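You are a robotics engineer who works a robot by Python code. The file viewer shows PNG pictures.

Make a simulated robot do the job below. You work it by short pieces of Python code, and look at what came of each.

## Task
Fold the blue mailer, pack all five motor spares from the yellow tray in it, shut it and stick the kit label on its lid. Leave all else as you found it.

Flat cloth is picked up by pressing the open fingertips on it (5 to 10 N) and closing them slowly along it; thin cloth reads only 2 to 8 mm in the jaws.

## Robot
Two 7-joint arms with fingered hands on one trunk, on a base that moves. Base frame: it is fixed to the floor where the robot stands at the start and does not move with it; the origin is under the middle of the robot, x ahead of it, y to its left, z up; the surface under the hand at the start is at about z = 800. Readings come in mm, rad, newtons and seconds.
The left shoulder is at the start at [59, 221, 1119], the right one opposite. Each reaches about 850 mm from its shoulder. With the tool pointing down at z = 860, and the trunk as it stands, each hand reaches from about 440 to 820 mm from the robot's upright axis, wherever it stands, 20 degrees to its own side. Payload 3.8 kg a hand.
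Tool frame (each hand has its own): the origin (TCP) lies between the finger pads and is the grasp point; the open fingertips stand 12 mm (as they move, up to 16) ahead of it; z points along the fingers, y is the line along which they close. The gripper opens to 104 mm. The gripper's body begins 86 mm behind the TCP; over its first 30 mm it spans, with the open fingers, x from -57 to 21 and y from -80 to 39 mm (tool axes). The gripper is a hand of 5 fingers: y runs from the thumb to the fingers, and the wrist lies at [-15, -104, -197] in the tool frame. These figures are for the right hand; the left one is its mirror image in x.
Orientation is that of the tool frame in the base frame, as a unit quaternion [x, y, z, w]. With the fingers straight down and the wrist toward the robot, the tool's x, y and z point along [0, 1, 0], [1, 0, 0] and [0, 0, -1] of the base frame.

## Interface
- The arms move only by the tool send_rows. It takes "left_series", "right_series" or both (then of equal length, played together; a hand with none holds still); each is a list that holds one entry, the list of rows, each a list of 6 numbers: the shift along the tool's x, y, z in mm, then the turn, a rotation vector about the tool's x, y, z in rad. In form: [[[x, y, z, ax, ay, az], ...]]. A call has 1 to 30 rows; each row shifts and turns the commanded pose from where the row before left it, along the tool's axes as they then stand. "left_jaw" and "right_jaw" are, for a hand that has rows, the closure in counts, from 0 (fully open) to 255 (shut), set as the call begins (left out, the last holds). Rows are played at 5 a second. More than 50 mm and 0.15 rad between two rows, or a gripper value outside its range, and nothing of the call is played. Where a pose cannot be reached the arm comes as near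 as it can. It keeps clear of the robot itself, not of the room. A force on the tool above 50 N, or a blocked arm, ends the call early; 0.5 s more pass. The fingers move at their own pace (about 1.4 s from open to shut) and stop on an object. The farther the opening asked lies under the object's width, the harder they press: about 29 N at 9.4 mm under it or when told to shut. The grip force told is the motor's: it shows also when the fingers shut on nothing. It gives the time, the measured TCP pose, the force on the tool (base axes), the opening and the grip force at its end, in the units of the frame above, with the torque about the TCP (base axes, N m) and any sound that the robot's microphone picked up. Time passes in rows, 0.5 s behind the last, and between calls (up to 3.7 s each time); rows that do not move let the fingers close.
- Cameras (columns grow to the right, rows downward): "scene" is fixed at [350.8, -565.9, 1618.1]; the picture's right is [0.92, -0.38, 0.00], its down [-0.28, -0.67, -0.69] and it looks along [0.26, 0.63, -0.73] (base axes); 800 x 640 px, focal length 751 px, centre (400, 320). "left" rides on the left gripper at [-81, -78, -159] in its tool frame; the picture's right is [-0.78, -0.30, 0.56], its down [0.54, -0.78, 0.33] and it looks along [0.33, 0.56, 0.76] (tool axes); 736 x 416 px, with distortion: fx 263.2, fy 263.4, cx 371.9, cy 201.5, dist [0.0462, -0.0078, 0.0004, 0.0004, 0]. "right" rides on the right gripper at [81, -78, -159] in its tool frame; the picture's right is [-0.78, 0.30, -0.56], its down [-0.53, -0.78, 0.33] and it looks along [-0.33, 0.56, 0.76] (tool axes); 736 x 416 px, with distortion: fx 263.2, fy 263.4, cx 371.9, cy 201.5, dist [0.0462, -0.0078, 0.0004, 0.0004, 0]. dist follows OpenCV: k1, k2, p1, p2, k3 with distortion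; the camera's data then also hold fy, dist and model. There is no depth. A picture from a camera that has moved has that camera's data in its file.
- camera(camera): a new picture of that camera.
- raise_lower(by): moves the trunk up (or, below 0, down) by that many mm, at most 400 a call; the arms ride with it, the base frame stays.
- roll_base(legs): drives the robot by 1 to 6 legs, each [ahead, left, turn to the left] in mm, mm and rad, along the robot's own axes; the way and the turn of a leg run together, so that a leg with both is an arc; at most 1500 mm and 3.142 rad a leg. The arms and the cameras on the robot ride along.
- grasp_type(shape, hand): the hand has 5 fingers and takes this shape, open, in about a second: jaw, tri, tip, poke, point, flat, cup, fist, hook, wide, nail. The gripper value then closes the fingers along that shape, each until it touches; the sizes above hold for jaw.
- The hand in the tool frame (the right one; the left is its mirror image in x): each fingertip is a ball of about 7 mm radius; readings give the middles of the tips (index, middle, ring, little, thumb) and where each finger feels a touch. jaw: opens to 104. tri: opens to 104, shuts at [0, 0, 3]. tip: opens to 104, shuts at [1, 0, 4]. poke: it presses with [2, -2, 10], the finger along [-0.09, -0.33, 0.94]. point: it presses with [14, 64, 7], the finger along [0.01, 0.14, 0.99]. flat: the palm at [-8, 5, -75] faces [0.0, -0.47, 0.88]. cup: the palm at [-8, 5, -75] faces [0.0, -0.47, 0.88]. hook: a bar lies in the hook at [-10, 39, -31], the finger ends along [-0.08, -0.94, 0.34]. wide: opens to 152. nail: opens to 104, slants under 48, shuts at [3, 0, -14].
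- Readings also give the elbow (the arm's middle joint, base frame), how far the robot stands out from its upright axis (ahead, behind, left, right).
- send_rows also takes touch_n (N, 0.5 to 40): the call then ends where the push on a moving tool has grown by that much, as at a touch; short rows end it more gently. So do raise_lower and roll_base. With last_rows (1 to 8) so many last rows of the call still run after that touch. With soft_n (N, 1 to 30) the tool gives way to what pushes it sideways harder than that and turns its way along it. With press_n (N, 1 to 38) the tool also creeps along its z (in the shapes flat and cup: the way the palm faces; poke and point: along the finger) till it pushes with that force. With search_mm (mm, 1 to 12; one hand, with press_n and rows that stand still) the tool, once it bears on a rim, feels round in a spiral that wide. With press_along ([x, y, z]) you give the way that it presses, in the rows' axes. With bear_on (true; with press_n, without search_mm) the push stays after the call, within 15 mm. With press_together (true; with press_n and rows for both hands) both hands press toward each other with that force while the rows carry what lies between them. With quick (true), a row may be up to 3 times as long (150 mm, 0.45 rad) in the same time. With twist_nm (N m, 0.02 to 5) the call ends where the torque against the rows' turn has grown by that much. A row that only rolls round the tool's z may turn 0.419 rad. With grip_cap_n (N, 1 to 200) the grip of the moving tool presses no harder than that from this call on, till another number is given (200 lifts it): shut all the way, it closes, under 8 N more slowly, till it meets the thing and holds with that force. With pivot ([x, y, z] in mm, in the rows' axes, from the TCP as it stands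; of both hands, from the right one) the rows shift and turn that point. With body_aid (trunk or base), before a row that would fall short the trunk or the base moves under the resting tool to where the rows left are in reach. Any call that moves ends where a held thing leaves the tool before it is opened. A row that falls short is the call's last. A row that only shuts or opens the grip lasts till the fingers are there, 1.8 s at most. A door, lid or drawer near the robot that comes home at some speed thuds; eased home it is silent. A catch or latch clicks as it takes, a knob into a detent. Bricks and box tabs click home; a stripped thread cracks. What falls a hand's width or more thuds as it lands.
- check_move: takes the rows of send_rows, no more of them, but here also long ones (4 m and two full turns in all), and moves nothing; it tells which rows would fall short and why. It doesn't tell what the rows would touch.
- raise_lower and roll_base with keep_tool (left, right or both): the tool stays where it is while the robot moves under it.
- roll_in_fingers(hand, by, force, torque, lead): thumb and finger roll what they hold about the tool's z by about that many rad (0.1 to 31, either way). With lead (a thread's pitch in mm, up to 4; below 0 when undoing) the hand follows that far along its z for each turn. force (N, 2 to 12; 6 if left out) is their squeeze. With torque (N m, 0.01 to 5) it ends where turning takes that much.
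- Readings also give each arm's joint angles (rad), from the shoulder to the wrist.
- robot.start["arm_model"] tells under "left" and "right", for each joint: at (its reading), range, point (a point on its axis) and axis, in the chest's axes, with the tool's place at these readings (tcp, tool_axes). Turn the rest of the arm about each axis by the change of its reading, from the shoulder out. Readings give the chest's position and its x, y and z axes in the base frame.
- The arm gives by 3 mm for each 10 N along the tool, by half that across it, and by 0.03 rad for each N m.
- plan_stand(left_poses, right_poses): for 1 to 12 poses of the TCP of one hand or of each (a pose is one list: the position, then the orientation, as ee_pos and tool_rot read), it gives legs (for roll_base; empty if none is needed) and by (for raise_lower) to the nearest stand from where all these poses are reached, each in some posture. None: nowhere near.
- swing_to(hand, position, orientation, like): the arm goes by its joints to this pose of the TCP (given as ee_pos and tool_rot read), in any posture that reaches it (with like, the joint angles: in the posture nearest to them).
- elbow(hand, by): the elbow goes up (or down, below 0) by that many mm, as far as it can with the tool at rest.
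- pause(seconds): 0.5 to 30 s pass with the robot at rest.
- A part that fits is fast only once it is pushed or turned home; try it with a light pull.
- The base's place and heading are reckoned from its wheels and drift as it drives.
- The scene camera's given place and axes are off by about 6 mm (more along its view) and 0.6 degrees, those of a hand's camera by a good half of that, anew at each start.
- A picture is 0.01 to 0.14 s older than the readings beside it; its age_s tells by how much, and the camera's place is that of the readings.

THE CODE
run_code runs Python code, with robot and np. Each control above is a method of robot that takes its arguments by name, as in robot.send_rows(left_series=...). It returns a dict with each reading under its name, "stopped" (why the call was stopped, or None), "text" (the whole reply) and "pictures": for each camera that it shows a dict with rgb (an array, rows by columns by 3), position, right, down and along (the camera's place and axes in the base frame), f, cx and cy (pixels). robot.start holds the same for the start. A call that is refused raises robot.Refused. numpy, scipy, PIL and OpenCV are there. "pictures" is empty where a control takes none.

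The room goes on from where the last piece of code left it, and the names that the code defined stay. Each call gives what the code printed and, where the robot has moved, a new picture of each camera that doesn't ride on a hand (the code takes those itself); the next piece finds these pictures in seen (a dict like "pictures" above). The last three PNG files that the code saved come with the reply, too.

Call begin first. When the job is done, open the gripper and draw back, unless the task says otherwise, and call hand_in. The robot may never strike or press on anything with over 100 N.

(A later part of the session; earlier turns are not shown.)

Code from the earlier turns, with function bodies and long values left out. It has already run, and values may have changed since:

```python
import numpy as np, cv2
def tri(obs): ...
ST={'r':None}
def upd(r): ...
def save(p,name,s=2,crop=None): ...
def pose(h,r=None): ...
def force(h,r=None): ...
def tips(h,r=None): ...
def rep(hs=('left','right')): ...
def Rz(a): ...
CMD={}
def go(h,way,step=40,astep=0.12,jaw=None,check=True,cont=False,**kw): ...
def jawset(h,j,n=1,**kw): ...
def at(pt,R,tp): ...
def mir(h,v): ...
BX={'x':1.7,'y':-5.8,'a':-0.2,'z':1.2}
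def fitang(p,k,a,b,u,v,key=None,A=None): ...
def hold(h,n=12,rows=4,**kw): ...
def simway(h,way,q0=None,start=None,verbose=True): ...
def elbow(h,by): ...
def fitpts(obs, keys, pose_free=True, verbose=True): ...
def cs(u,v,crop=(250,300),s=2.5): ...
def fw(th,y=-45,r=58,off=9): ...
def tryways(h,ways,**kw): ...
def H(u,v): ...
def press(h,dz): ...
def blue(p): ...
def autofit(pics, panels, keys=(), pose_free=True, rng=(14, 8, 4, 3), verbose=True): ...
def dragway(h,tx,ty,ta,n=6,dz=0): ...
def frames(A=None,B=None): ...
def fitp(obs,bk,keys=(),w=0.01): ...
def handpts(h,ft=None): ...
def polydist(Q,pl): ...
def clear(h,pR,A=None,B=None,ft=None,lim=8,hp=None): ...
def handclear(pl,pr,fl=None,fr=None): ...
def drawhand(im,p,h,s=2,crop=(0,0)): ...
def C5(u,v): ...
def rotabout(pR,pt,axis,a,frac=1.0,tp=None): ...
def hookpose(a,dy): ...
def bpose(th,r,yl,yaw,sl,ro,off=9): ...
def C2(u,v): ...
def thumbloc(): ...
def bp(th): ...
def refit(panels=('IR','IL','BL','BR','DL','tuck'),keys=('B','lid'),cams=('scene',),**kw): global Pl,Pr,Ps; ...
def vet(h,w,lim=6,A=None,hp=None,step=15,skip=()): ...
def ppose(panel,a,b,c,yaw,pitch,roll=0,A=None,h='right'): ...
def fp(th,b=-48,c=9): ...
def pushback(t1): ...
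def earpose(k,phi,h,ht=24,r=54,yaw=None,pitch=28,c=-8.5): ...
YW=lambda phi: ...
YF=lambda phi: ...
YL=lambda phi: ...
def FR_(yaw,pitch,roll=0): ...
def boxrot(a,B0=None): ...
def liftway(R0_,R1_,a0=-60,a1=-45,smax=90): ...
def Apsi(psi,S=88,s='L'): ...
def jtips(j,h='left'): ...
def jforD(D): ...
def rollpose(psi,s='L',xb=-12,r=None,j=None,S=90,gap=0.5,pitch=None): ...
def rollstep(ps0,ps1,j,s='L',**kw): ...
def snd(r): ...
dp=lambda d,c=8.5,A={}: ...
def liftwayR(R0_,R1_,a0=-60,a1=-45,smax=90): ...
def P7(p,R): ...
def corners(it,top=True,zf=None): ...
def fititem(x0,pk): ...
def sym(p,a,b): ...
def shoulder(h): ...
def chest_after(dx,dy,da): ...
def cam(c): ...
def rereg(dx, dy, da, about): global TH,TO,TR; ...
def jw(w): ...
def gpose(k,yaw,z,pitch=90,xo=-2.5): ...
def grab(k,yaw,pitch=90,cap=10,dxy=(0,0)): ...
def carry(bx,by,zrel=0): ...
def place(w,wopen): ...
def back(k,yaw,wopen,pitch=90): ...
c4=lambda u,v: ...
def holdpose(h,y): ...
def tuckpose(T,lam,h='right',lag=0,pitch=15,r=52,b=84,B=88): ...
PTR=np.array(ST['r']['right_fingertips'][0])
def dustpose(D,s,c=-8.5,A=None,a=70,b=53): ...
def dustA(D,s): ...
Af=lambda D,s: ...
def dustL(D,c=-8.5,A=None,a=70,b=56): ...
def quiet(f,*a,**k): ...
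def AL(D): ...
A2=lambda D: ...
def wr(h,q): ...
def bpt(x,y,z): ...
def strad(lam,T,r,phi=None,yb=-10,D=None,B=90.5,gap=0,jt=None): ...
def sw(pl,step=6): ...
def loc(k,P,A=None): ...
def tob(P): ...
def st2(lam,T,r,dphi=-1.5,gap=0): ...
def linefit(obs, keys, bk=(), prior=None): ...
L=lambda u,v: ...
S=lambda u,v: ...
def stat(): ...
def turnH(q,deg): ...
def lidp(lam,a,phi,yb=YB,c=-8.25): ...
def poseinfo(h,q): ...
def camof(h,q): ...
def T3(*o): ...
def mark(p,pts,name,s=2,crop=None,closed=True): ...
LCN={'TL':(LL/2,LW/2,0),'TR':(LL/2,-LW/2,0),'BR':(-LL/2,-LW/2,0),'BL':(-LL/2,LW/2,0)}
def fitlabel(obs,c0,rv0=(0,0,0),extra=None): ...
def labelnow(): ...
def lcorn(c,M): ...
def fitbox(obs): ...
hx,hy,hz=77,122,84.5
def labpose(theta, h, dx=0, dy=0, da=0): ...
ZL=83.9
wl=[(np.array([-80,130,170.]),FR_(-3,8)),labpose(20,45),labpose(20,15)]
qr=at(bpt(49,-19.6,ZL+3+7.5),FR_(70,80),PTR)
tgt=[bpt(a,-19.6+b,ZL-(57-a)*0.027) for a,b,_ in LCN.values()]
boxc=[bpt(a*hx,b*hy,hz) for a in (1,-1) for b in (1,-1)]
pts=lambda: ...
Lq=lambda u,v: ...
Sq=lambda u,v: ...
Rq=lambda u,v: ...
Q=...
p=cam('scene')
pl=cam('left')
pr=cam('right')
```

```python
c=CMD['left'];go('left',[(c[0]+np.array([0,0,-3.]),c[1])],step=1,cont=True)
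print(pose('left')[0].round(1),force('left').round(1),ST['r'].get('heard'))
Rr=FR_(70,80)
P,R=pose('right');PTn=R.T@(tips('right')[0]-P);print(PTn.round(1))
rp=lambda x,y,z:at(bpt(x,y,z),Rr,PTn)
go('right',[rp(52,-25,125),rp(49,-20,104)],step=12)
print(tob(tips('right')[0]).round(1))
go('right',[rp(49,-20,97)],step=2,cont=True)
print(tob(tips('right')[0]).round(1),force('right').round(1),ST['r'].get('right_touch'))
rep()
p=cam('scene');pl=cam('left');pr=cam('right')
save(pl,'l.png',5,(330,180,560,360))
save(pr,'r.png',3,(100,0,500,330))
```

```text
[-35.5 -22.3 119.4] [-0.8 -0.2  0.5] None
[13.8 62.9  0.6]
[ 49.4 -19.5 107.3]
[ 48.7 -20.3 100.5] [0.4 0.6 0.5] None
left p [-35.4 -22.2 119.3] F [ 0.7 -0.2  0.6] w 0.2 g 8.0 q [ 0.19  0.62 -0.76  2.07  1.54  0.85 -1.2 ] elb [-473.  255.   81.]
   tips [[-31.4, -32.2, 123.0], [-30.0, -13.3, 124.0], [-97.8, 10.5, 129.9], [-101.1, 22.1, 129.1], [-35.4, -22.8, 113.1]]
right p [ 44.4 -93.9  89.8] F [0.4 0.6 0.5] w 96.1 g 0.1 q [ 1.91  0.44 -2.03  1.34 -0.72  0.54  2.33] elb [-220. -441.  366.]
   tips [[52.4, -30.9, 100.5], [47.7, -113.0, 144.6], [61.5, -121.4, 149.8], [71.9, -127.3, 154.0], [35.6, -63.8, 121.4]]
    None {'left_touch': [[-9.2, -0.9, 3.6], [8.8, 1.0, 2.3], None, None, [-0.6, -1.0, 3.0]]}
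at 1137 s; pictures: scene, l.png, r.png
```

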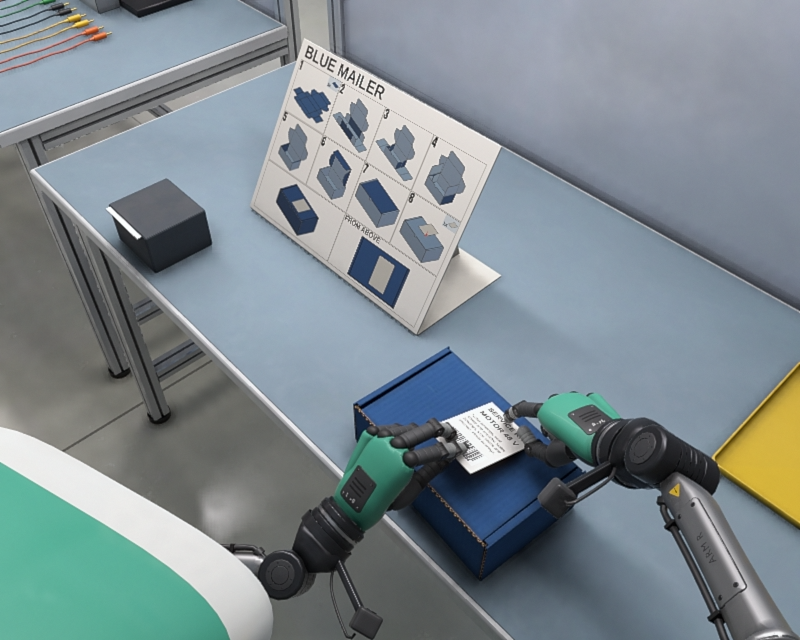

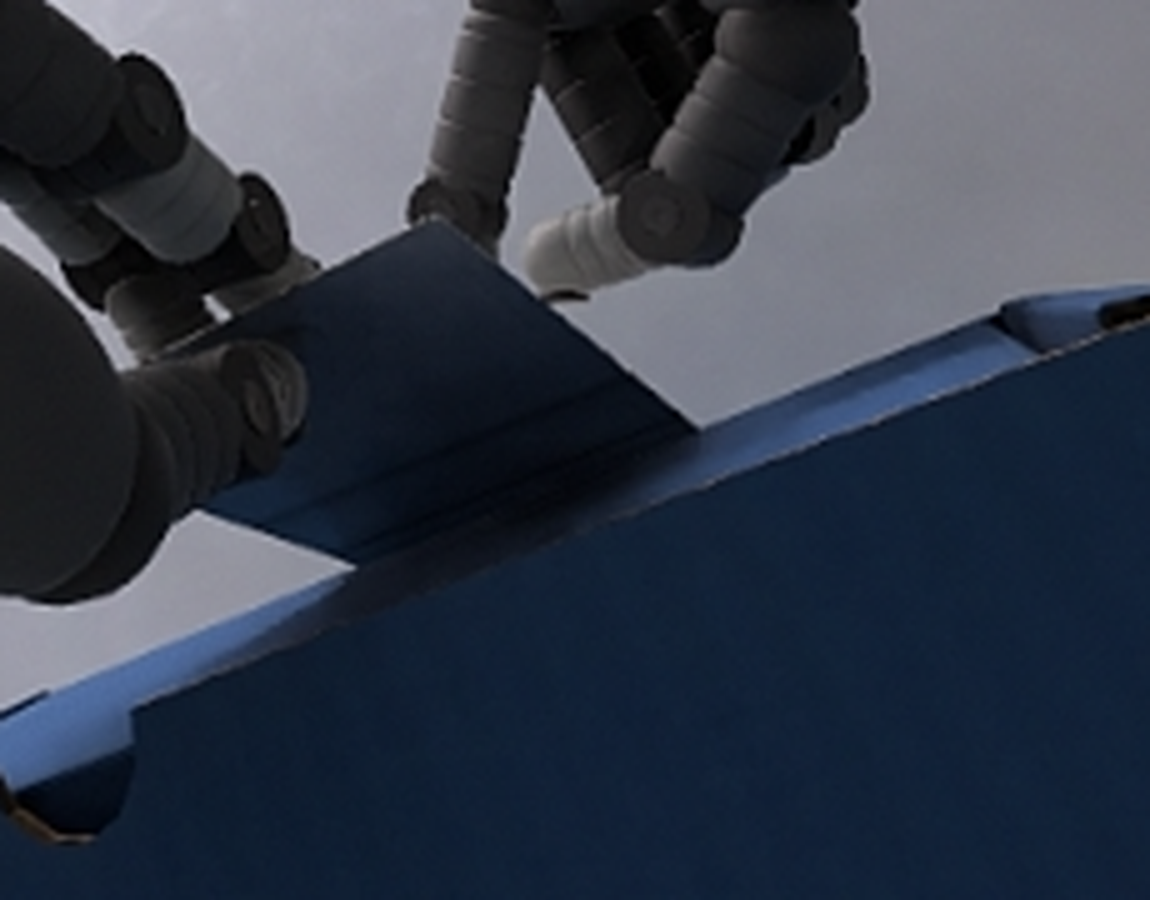

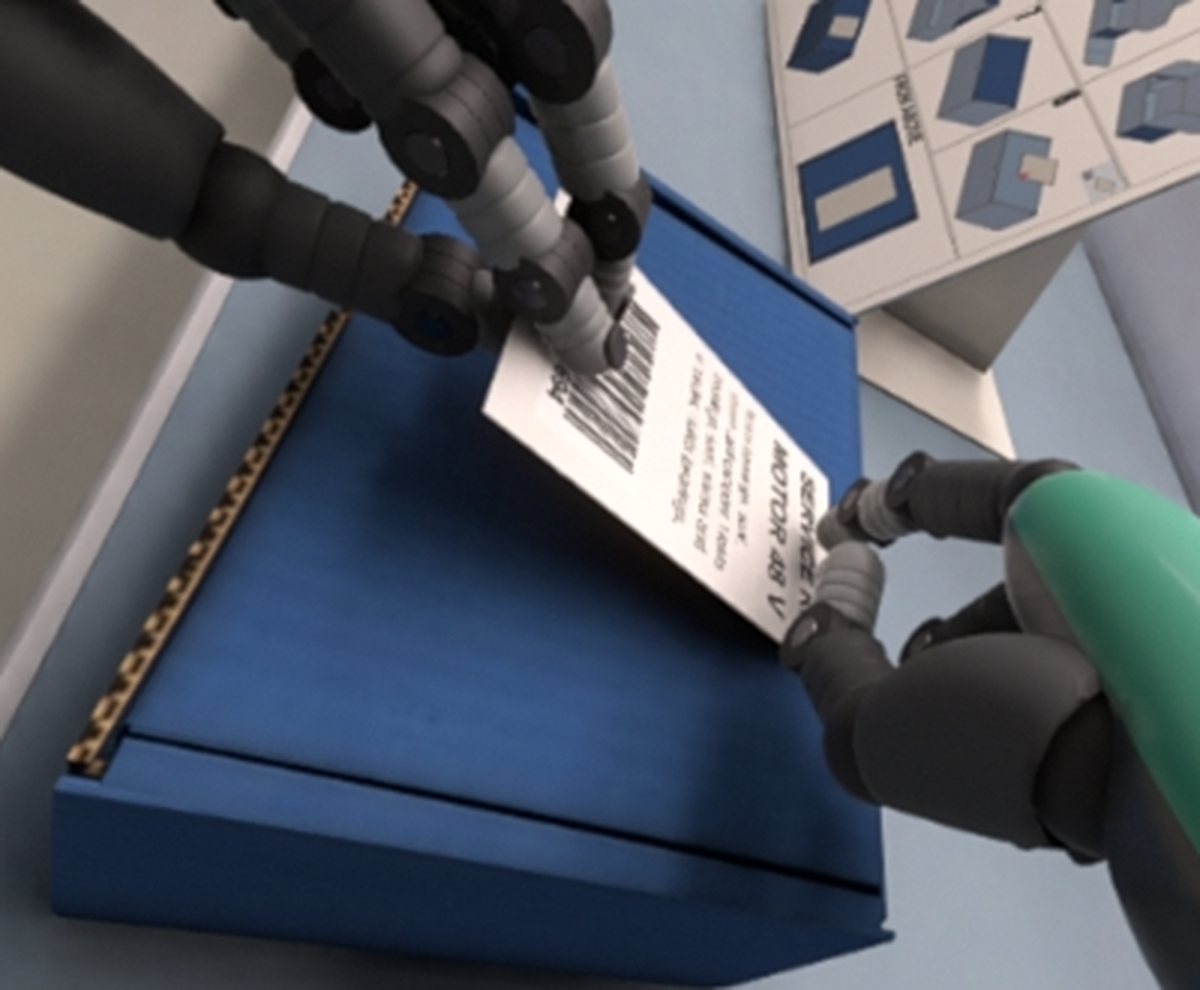

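```python
for dz in [3,1.5,1.5,1,1,1]:
    c=CMD['right'];go('right',[(c[0]+np.array([0,0,-dz]),c[1])],step=1.5,cont=True)
    print(tob(tips('right')[0]).round(1),force('right').round(1),ST['r'].get('right_touch'),force('left').round(1),ST['r'].get('heard'))
    if ST['r'].get('right_touch'): break
dn=(pose('right')[1].T@np.array([0,0,-1.])).tolist()
r=upd(robot.send_rows(right_series=[[[0]*6]*6],press_n=3,press_along=dn,bear_on=True));print(r['stopped'],r.get('heard'))
rep();print(tob(tips('right')[0]).round(1))
pl=cam('left');pr=cam('right')
save(pl,'l.png',5,(330,180,560,360))
save(pr,'r.png',3,(100,0,500,330))
```

```text
[ 48.9 -19.4  97.4] [ 0.  -0.5  0.3] None [ 0.2 -0.1  0.7] None
[ 49.8 -20.1  95.4] [-0.5 -0.5  0.3] None [-0.1  0.3 -0.5] None
[ 50.  -21.1  92.6] [ 0.2  0.6 -1. ] None [-0.4  0.4  0.4] None
[ 49.6 -20.8  91.9] [ 0.2 -0.7  0.1] [[15.9, 61.3, 4.7], None, None, None, None] [-1.   0.4  0.3] None
None None
left p [-35.6 -22.2 119.3] F [ 0.   0.1 -0.1] w 0.2 g 7.3 q [ 0.19  0.62 -0.76  2.06  1.54  0.85 -1.2 ] elb [-470.  253.   79.]
   tips [[-31.5, -32.2, 123.0], [-30.1, -13.3, 124.0], [-98.0, 10.4, 129.9], [-101.2, 22.1, 129.1], [-35.5, -22.8, 113.1]]
right p [ 44.7 -93.9  80.7] F [0.1 0.1 1.9] w 95.9 g 0.1 q [ 1.89  0.44 -2.03  1.33 -0.72  0.53  2.32] elb [-219. -437.  359.]
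   tips [[52.8, -30.9, 91.3], [48.2, -113.0, 135.5], [62.1, -121.4, 140.7], [72.5, -127.3, 144.8], [36.1, -63.8, 112.3]]
    None {'left_touch': [[-9.2, -0.8, 4.2], [9.0, 1.6, 1.9], None, None, [-0.6, -1.1, 3.3]], 'right_touch': [[15.4, 61.8, 3.7], None, None, None, None]}
[ 49.2 -20.3  91.3]
at 1141 s; pictures: scene, l.png, r.png
```

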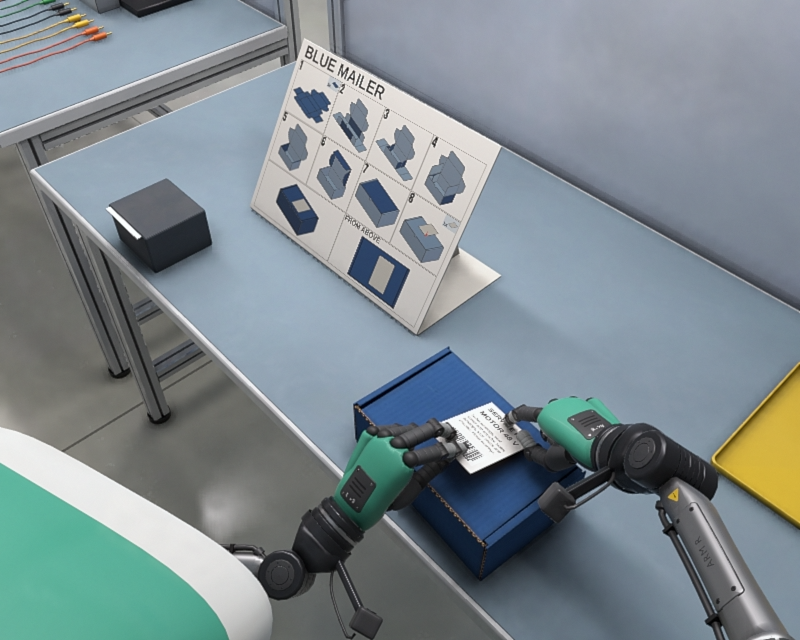

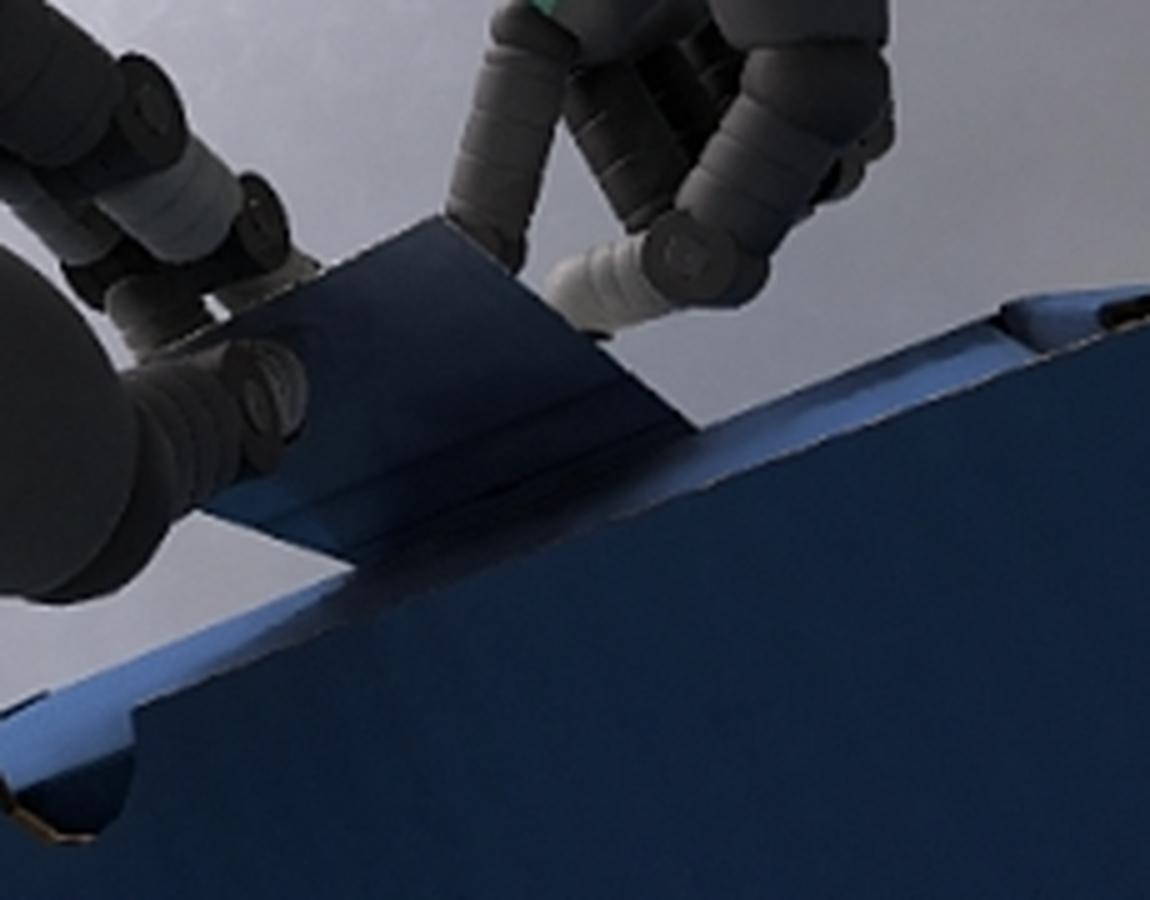

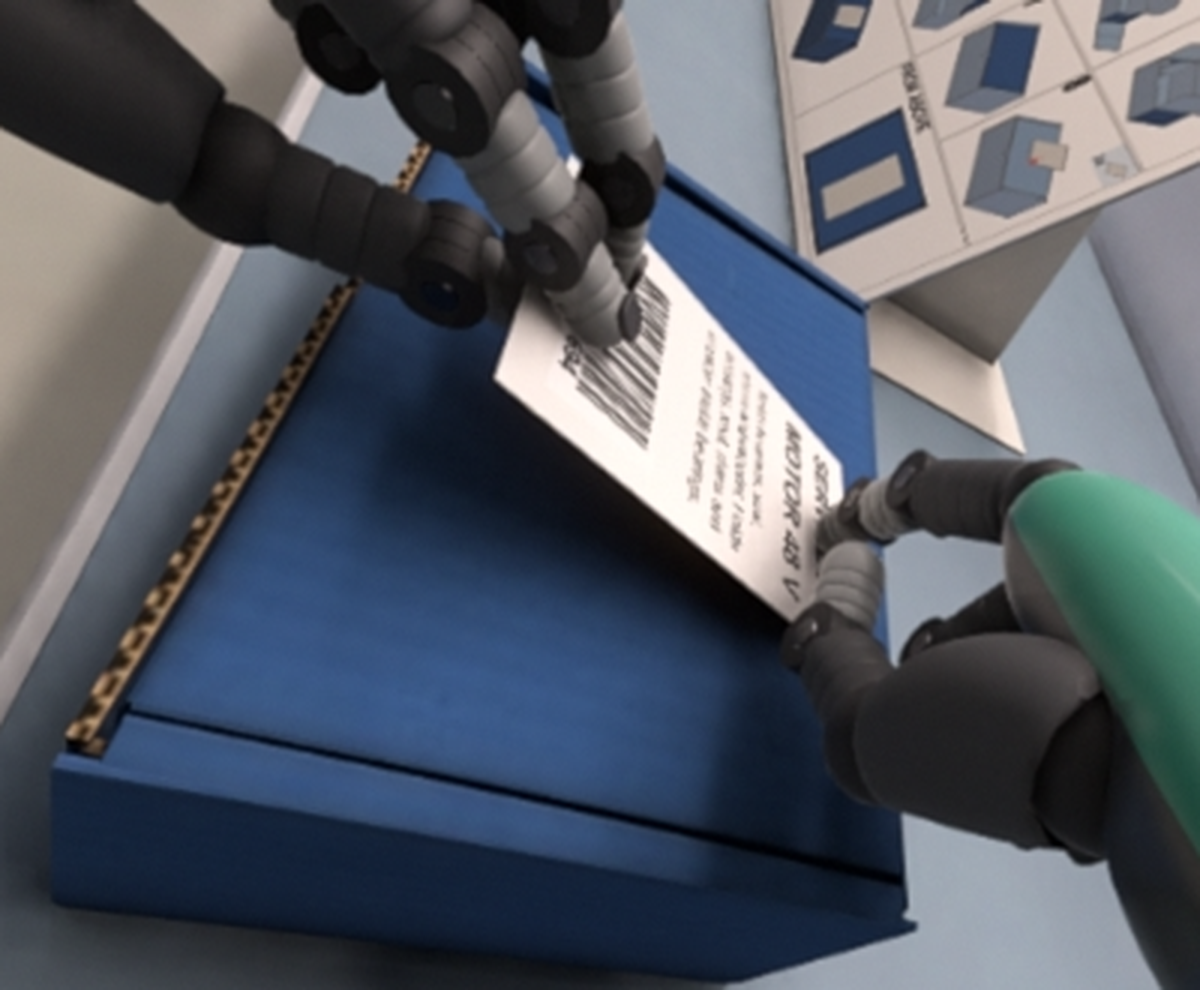

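```python
jawset('left',int(jw(7)),n=4)
print(tips('left').round(1)[[0,1,4]],force('right').round(1),ST['r'].get('left_touch'))
pr=cam('right');save(pr,'r0.png',3,(100,0,500,330))
bk=Rz(BX['a'])@np.array([-1.,0,0])
for d in [8,8,8,14]:
    c=CMD['left'];go('left',[(c[0]+bk*d+np.array([0,0,0.1*d]),c[1])],step=2,cont=True)
    print(tob(tips('left')[4]).round(1),force('left').round(1),ST['r'].get('left_touch'),tob(tips('right')[0]).round(1),force('right').round(1),ST['r'].get('heard'))
p=cam('scene');pr=cam('right')
mark(p,tgt,'o.png',4,(330,320,630,600))
mark(pr,tgt,'r.png',3,(100,0,500,330))
```

```text
[[-30.7 -31.7 126.3]
 [-29.9 -14.1 126.3]
 [-36.3 -22.6 107.7]] [ 0.2 -0.1  3.1] None
[-49.5 -20.4 109.3] [ 0.1  0.9 -0.7] None [ 49.  -20.2  91.4] [0.8 0.1 3.6] None
[-57.3 -20.1 109.7] [ 0.8  0.  -0.1] None [ 49.2 -20.8  91.6] [0.  0.4 2. ] None
[-65.1 -20.3 111. ] [-0.1 -0.1  0.2] None [ 48.6 -21.4  90. ] [-0.  -0.9  2.3] None
[-79.  -20.5 112. ] [ 0.1  0.9 -0.2] None [ 48.7 -20.   89.3] [-0.  -1.2  2.5] None
at 1149 s; pictures: scene, r0.png, o.png, r.png
```

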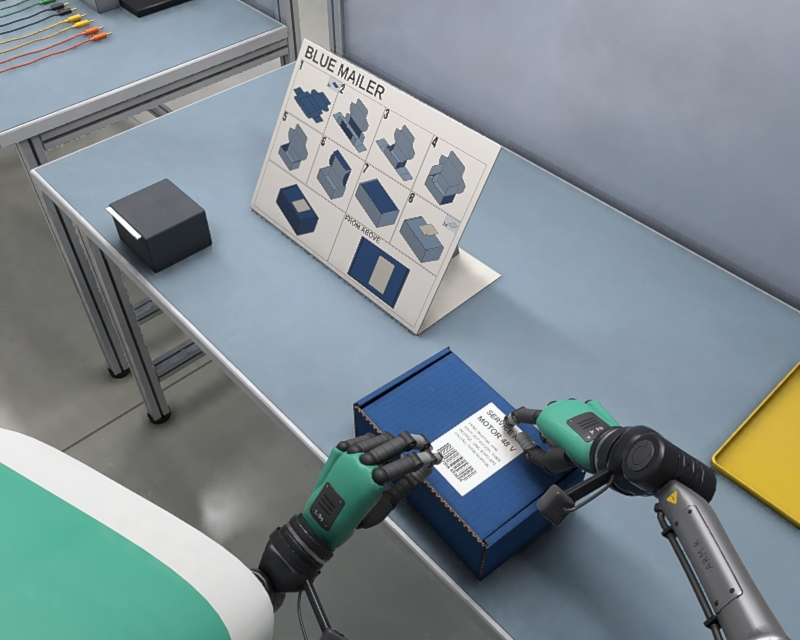

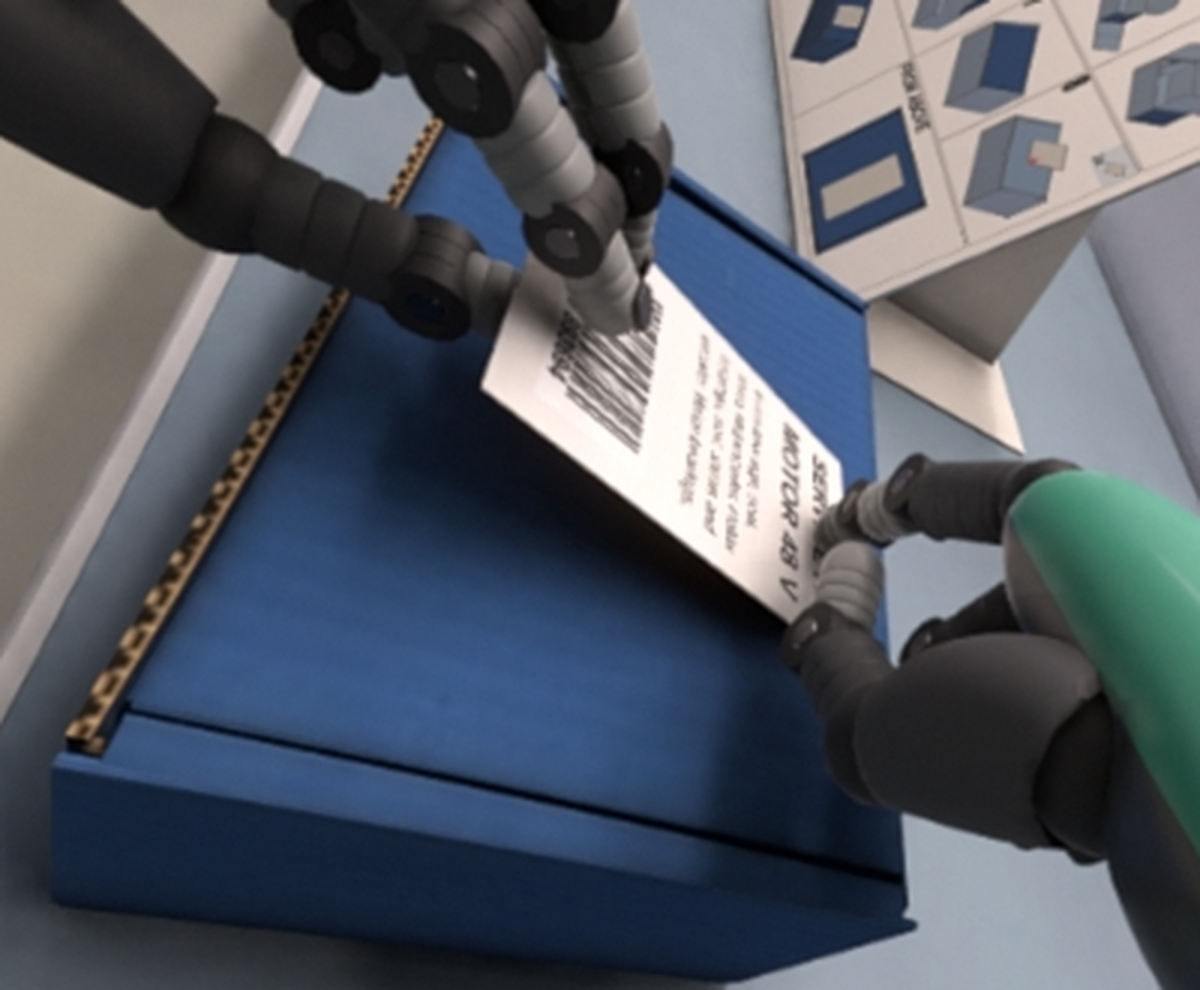

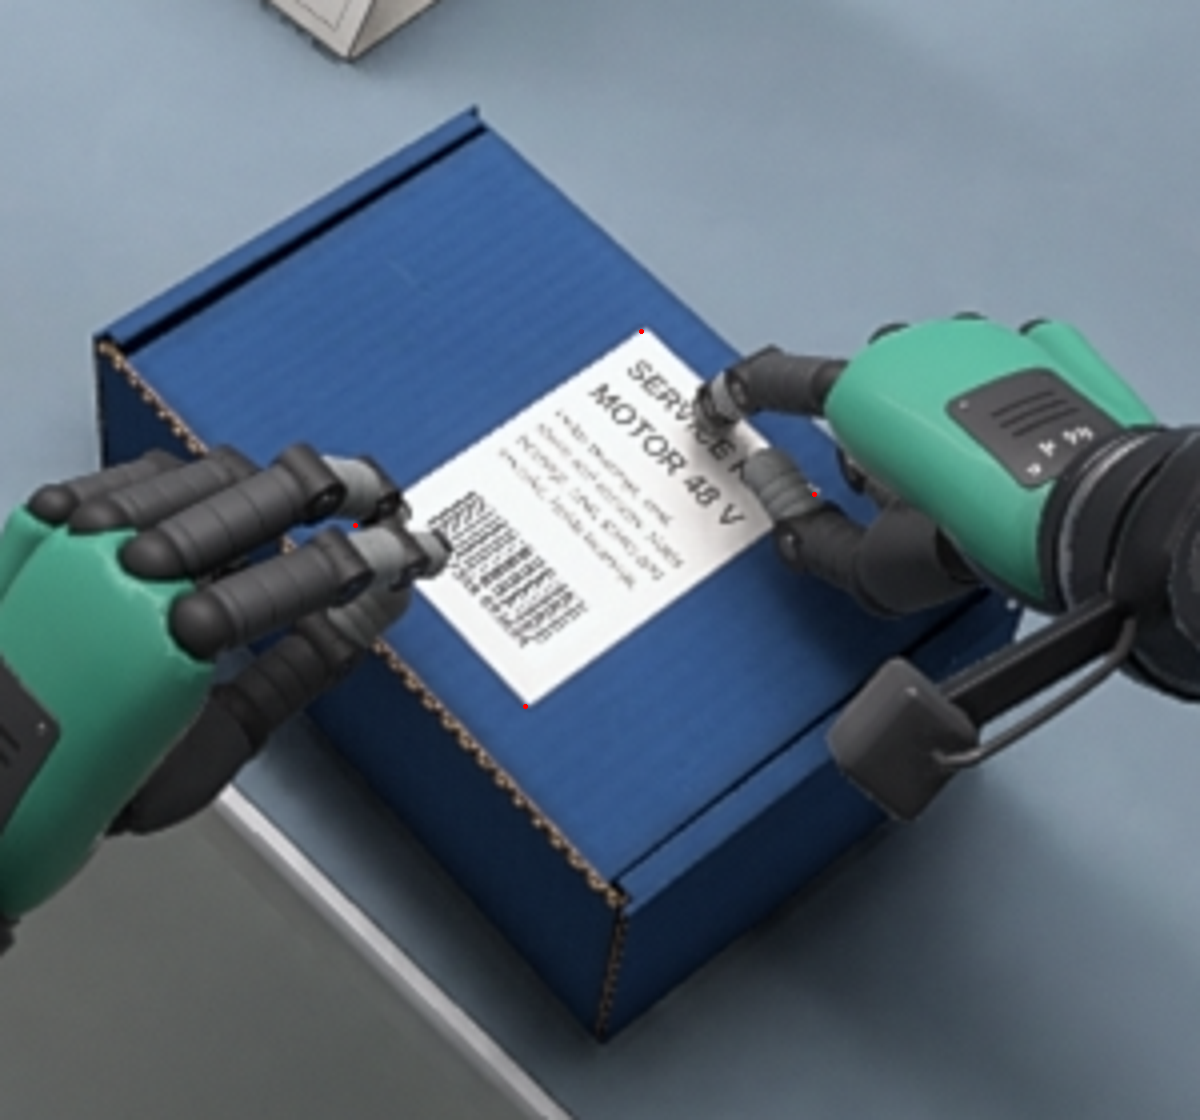

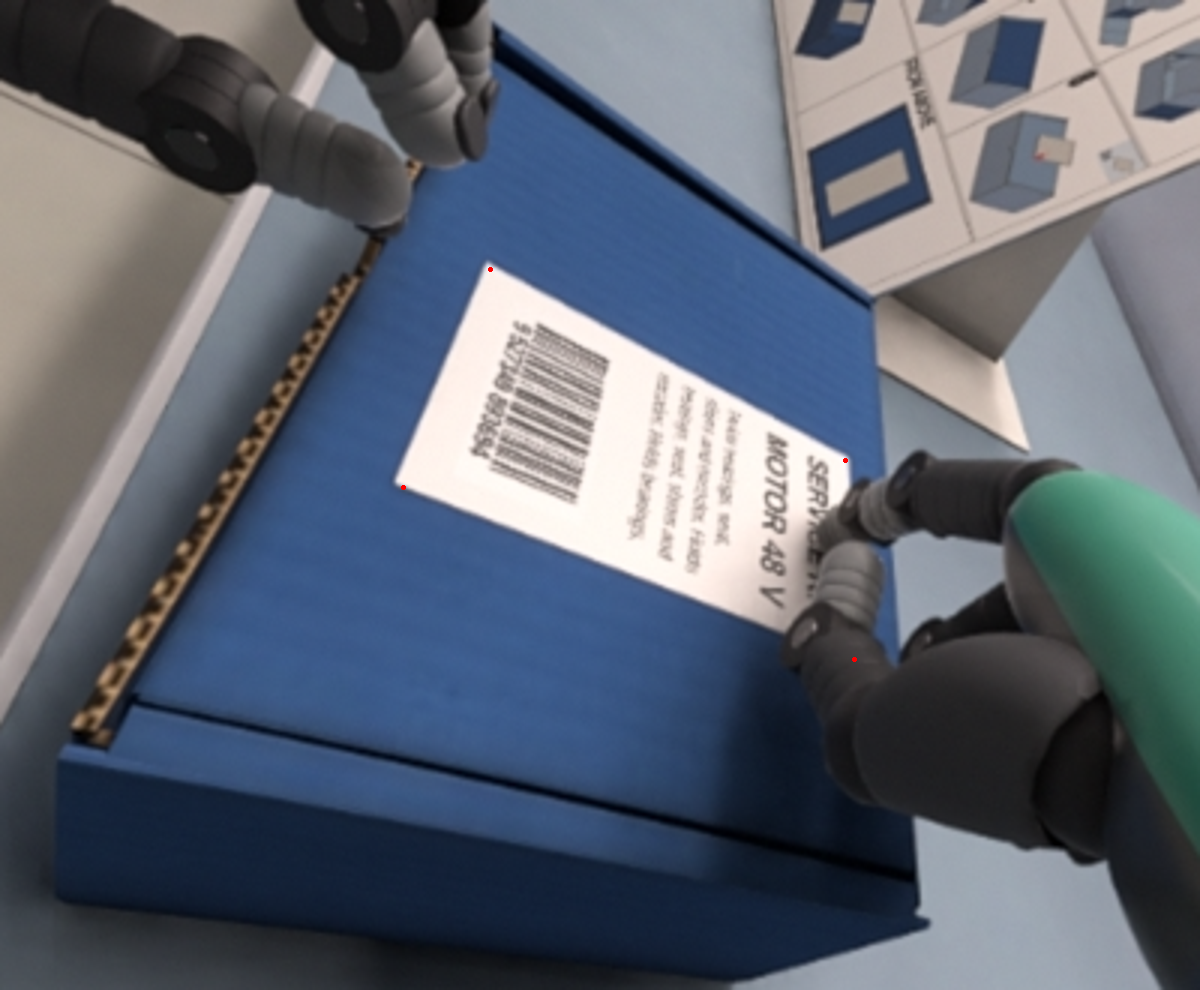

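```python
c=CMD['left']
go('left',[(c[0]+np.array([-10,20,30.]),c[1]),(np.array([-70,170,170.]),FR_(-25,35))],step=25,cont=True)
def presson(N=9,n=8):
    dn=(pose('right')[1].T@np.array([0,0,-1.])).tolist()
    r=upd(robot.send_rows(right_series=[[[0]*6]*n],press_n=N,press_along=dn))
    print(tob(tips('right')[0]).round(1),force('right').round(1),r['stopped'],r.get('heard'))
    CMD.pop('right',None)
presson()
zs=lambda x:89.3-(49-x)*0.027
def dab(x,y,N=9):
    t=tob(tips('right')[0])
    go('right',[rp(t[0],t[1],t[2]+12),rp(x,y,zs(x)+10)],step=15)
    go('right',[rp(x,y,zs(x)-2.5)],step=4,cont=True)
    presson(N)
for x,y in [(0,-19.6),(-46,-19.6)]: dab(x,y)
p=cam('scene');mark(p,tgt,'o.png',4,(330,320,630,600))
pl=cam('left');save(pl,'l.png',2)
```

```text
[ 49.5 -19.7  89.7] [-0.1 -1.6  7. ] None None
[ -1. -20.  86.] [-1.6 -1.9  8.8] None None
[-45.1 -17.9  84.8] [-1.7 -2.7  9.2] None None
at 1162 s; pictures: scene, o.png, l.png
```

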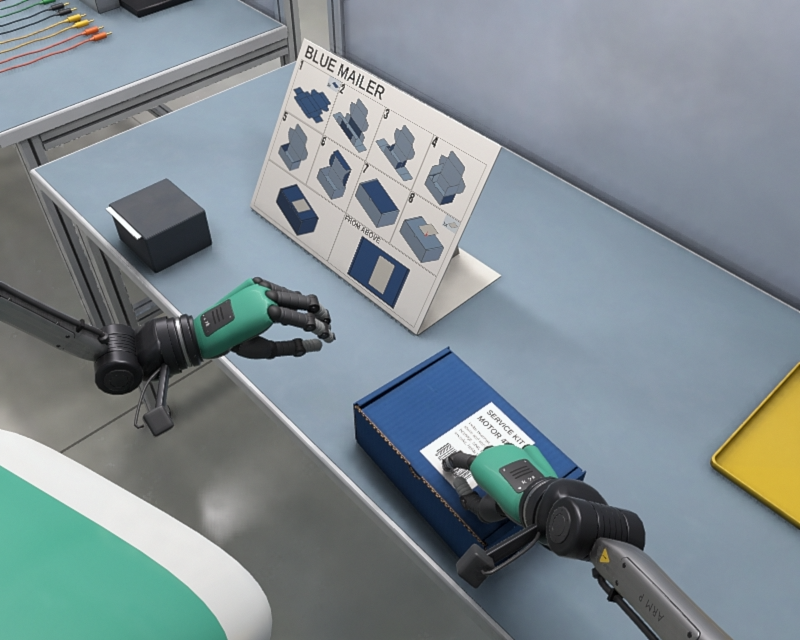

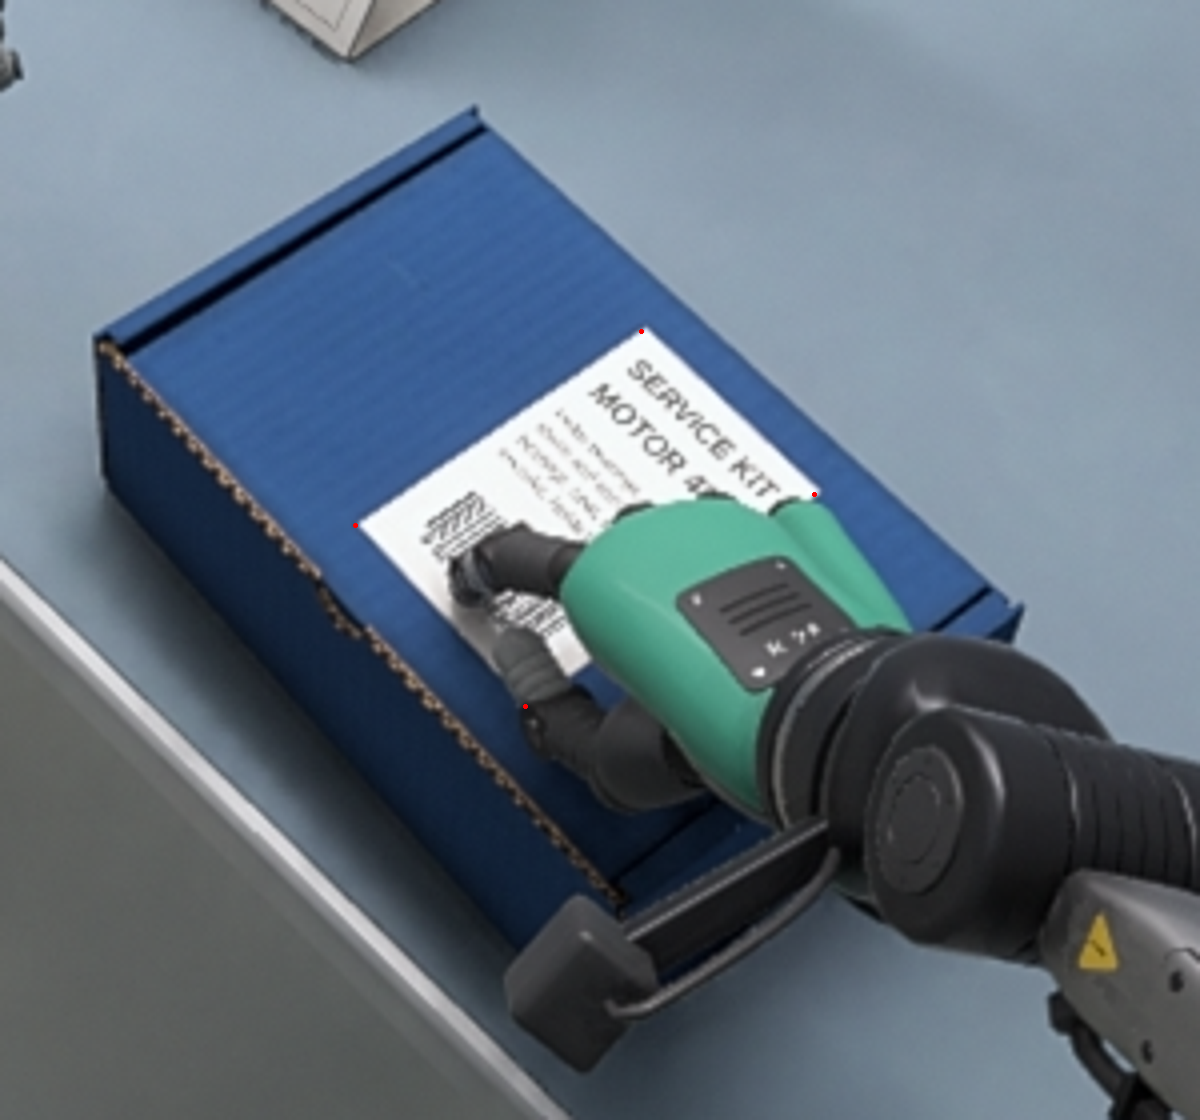

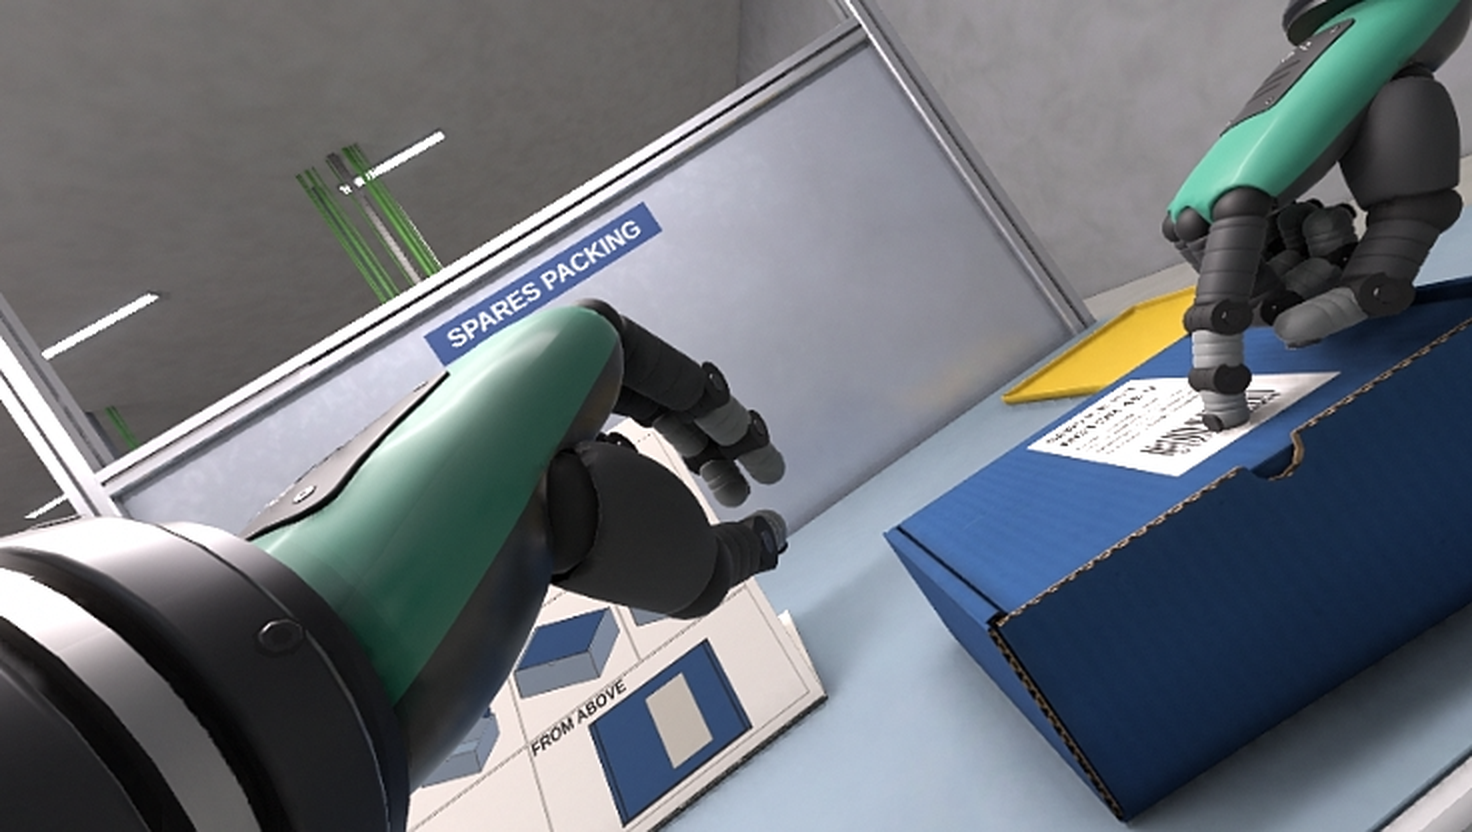

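```python
for x,y in [(-46,8),(-23,8),(0,8),(23,8),(46,8),(23,-19.6),(46,-47),(23,-47),(0,-47),(-23,-47),(-46,-47),(-23,-19.6)]: dab(x,y)
t=tob(tips('right')[0])
go('right',[rp(t[0],t[1],t[2]+25)],step=10)
p=cam('scene');mark(p,tgt,'o.png',4,(330,320,630,600))
pr=cam('right');save(pr,'r.png',2)
```

```text
[-48.    7.8  83.9] [-1.3 -1.6  9.1] None None
[-23.1   8.4  85.5] [-0.6 -2.3  9.2] None None
[ 1.8 11.3 86.4] [-0.6 -2.2  8.9] None None
[20.5  5.7 88.2] [-1.5 -4.3  9.7] None None
[47.5 11.4 88.4] [-1.  -1.6  9. ] None None
[ 23.5 -18.9  88.3] [-1.  -1.6  9. ] None None
[ 45.8 -46.   86.9] [-0.5 -2.4  8.8] None None
[ 22.8 -47.3  85.6] [-0.8 -1.4  8.6] None None
[  1.6 -47.8  86.8] [-0.5 -1.7  9.6] None None
[-23.5 -47.1  83.9] [-0.9 -2.7  8.7] None None
[-47.5 -45.7  84. ] [-1.3 -1.8  8.8] None None
[-24.9 -19.5  84.7] [-1.6 -2.1  8.8] None None
at 1216 s; pictures: scene, o.png, r.png
```

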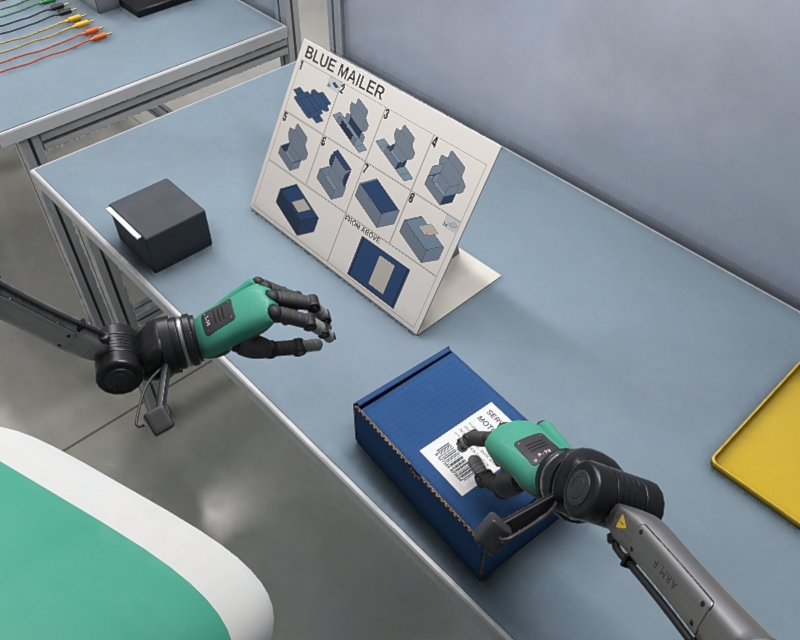

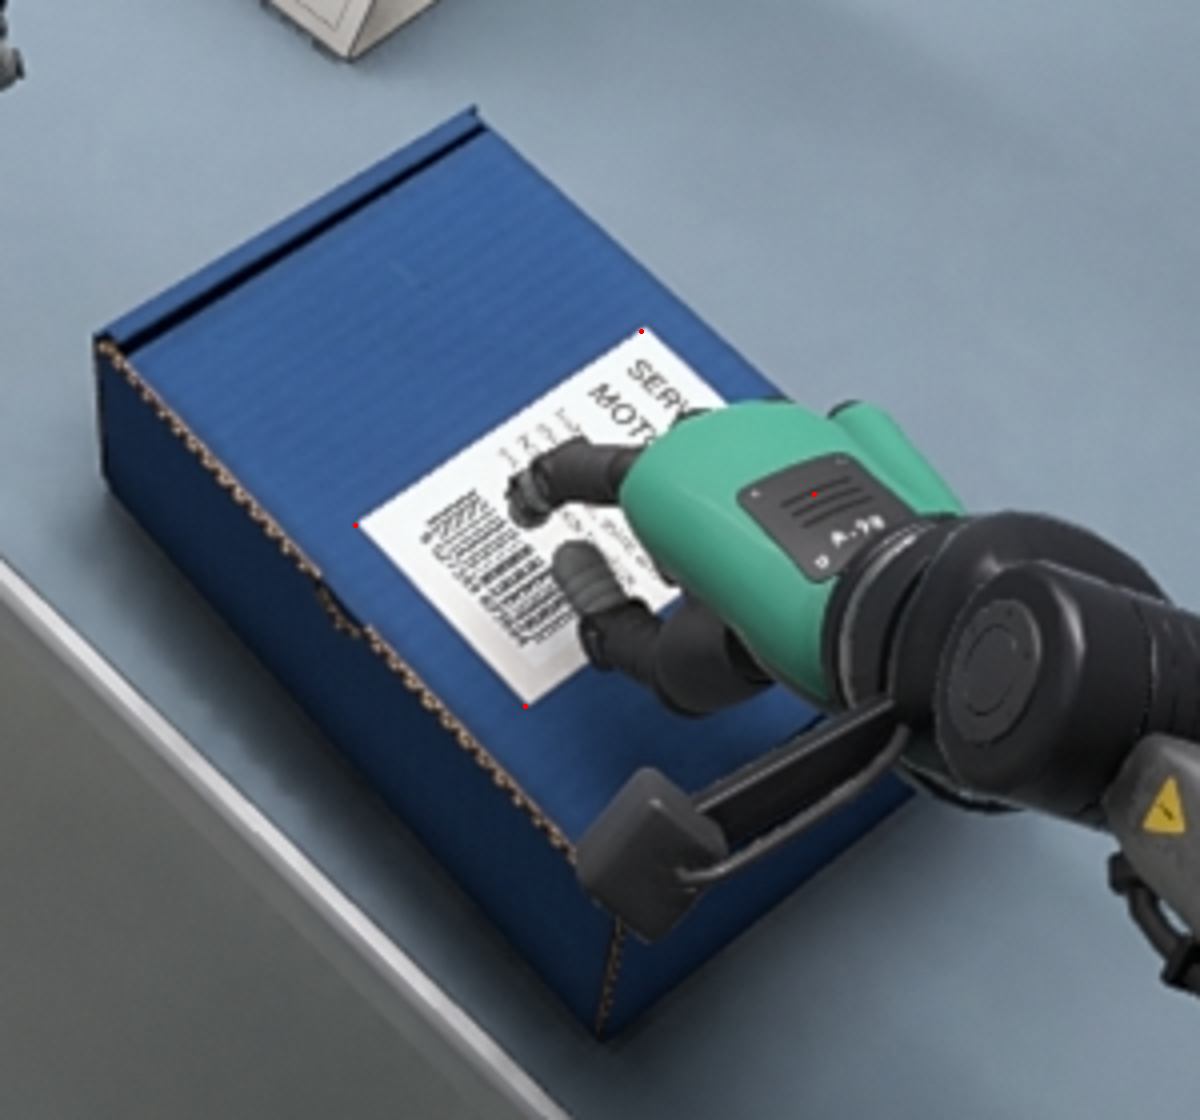

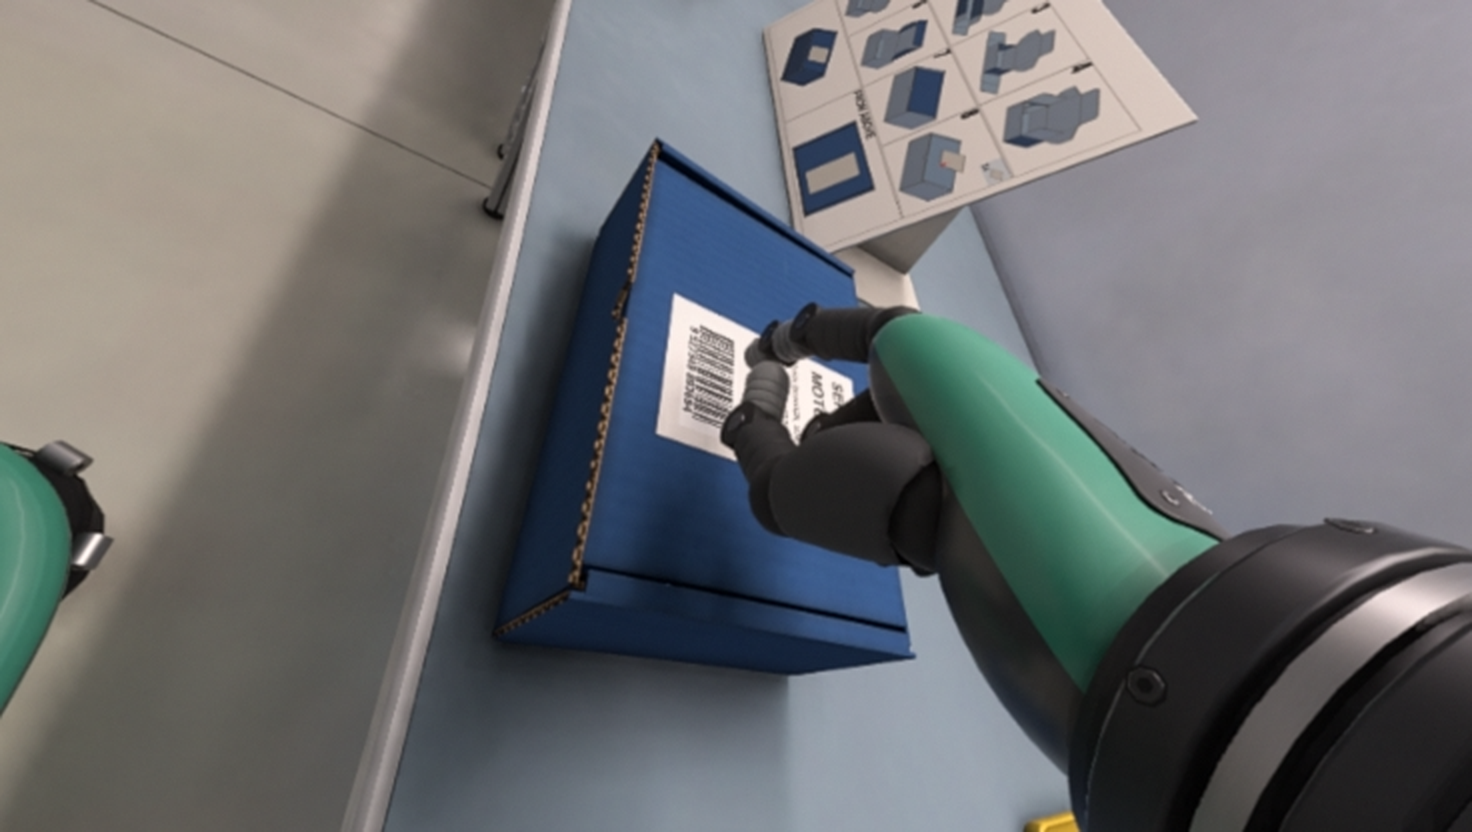

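```python
def stroke(y,x0=-49,x1=49,N=6):
    t=tob(tips('right')[0])
    go('right',[rp(t[0],t[1],max(t[2],zs(t[0])+12)),rp(x0,y,zs(x0)+10)],step=15)
    go('right',[rp(x0,y,zs(x0)-3)],step=4,cont=True)
    R=pose('right')[1];dn=(R.T@np.array([0,0,-1.])).tolist()
    n=20;d=R.T@(bpt(x1,y,zs(x1))-bpt(x0,y,zs(x0)))/n
    rows=[[0]*6]*4+[list(map(float,d))+[0,0,0]]*n+[[0]*6]
    r=upd(robot.send_rows(right_series=[rows],press_n=N,press_along=dn))
    print(tob(tips('right')[0]).round(1),force('right').round(1),r['stopped'],r.get('heard'));CMD.pop('right',None)
stroke(-19.6,-49,-9)
t=tob(tips('right')[0]);go('right',[rp(t[0],t[1],t[2]+20),rp(t[0]+30,t[1]-70,t[2]+40)],step=15)
p=cam('scene');mark(p,tgt+boxc,'o.png',4,(330,320,630,600))
```

```text
[-12.1 -19.5  85.4] [-4.   0.1  5.6] None None
at 1225 s; pictures: scene, o.png
```

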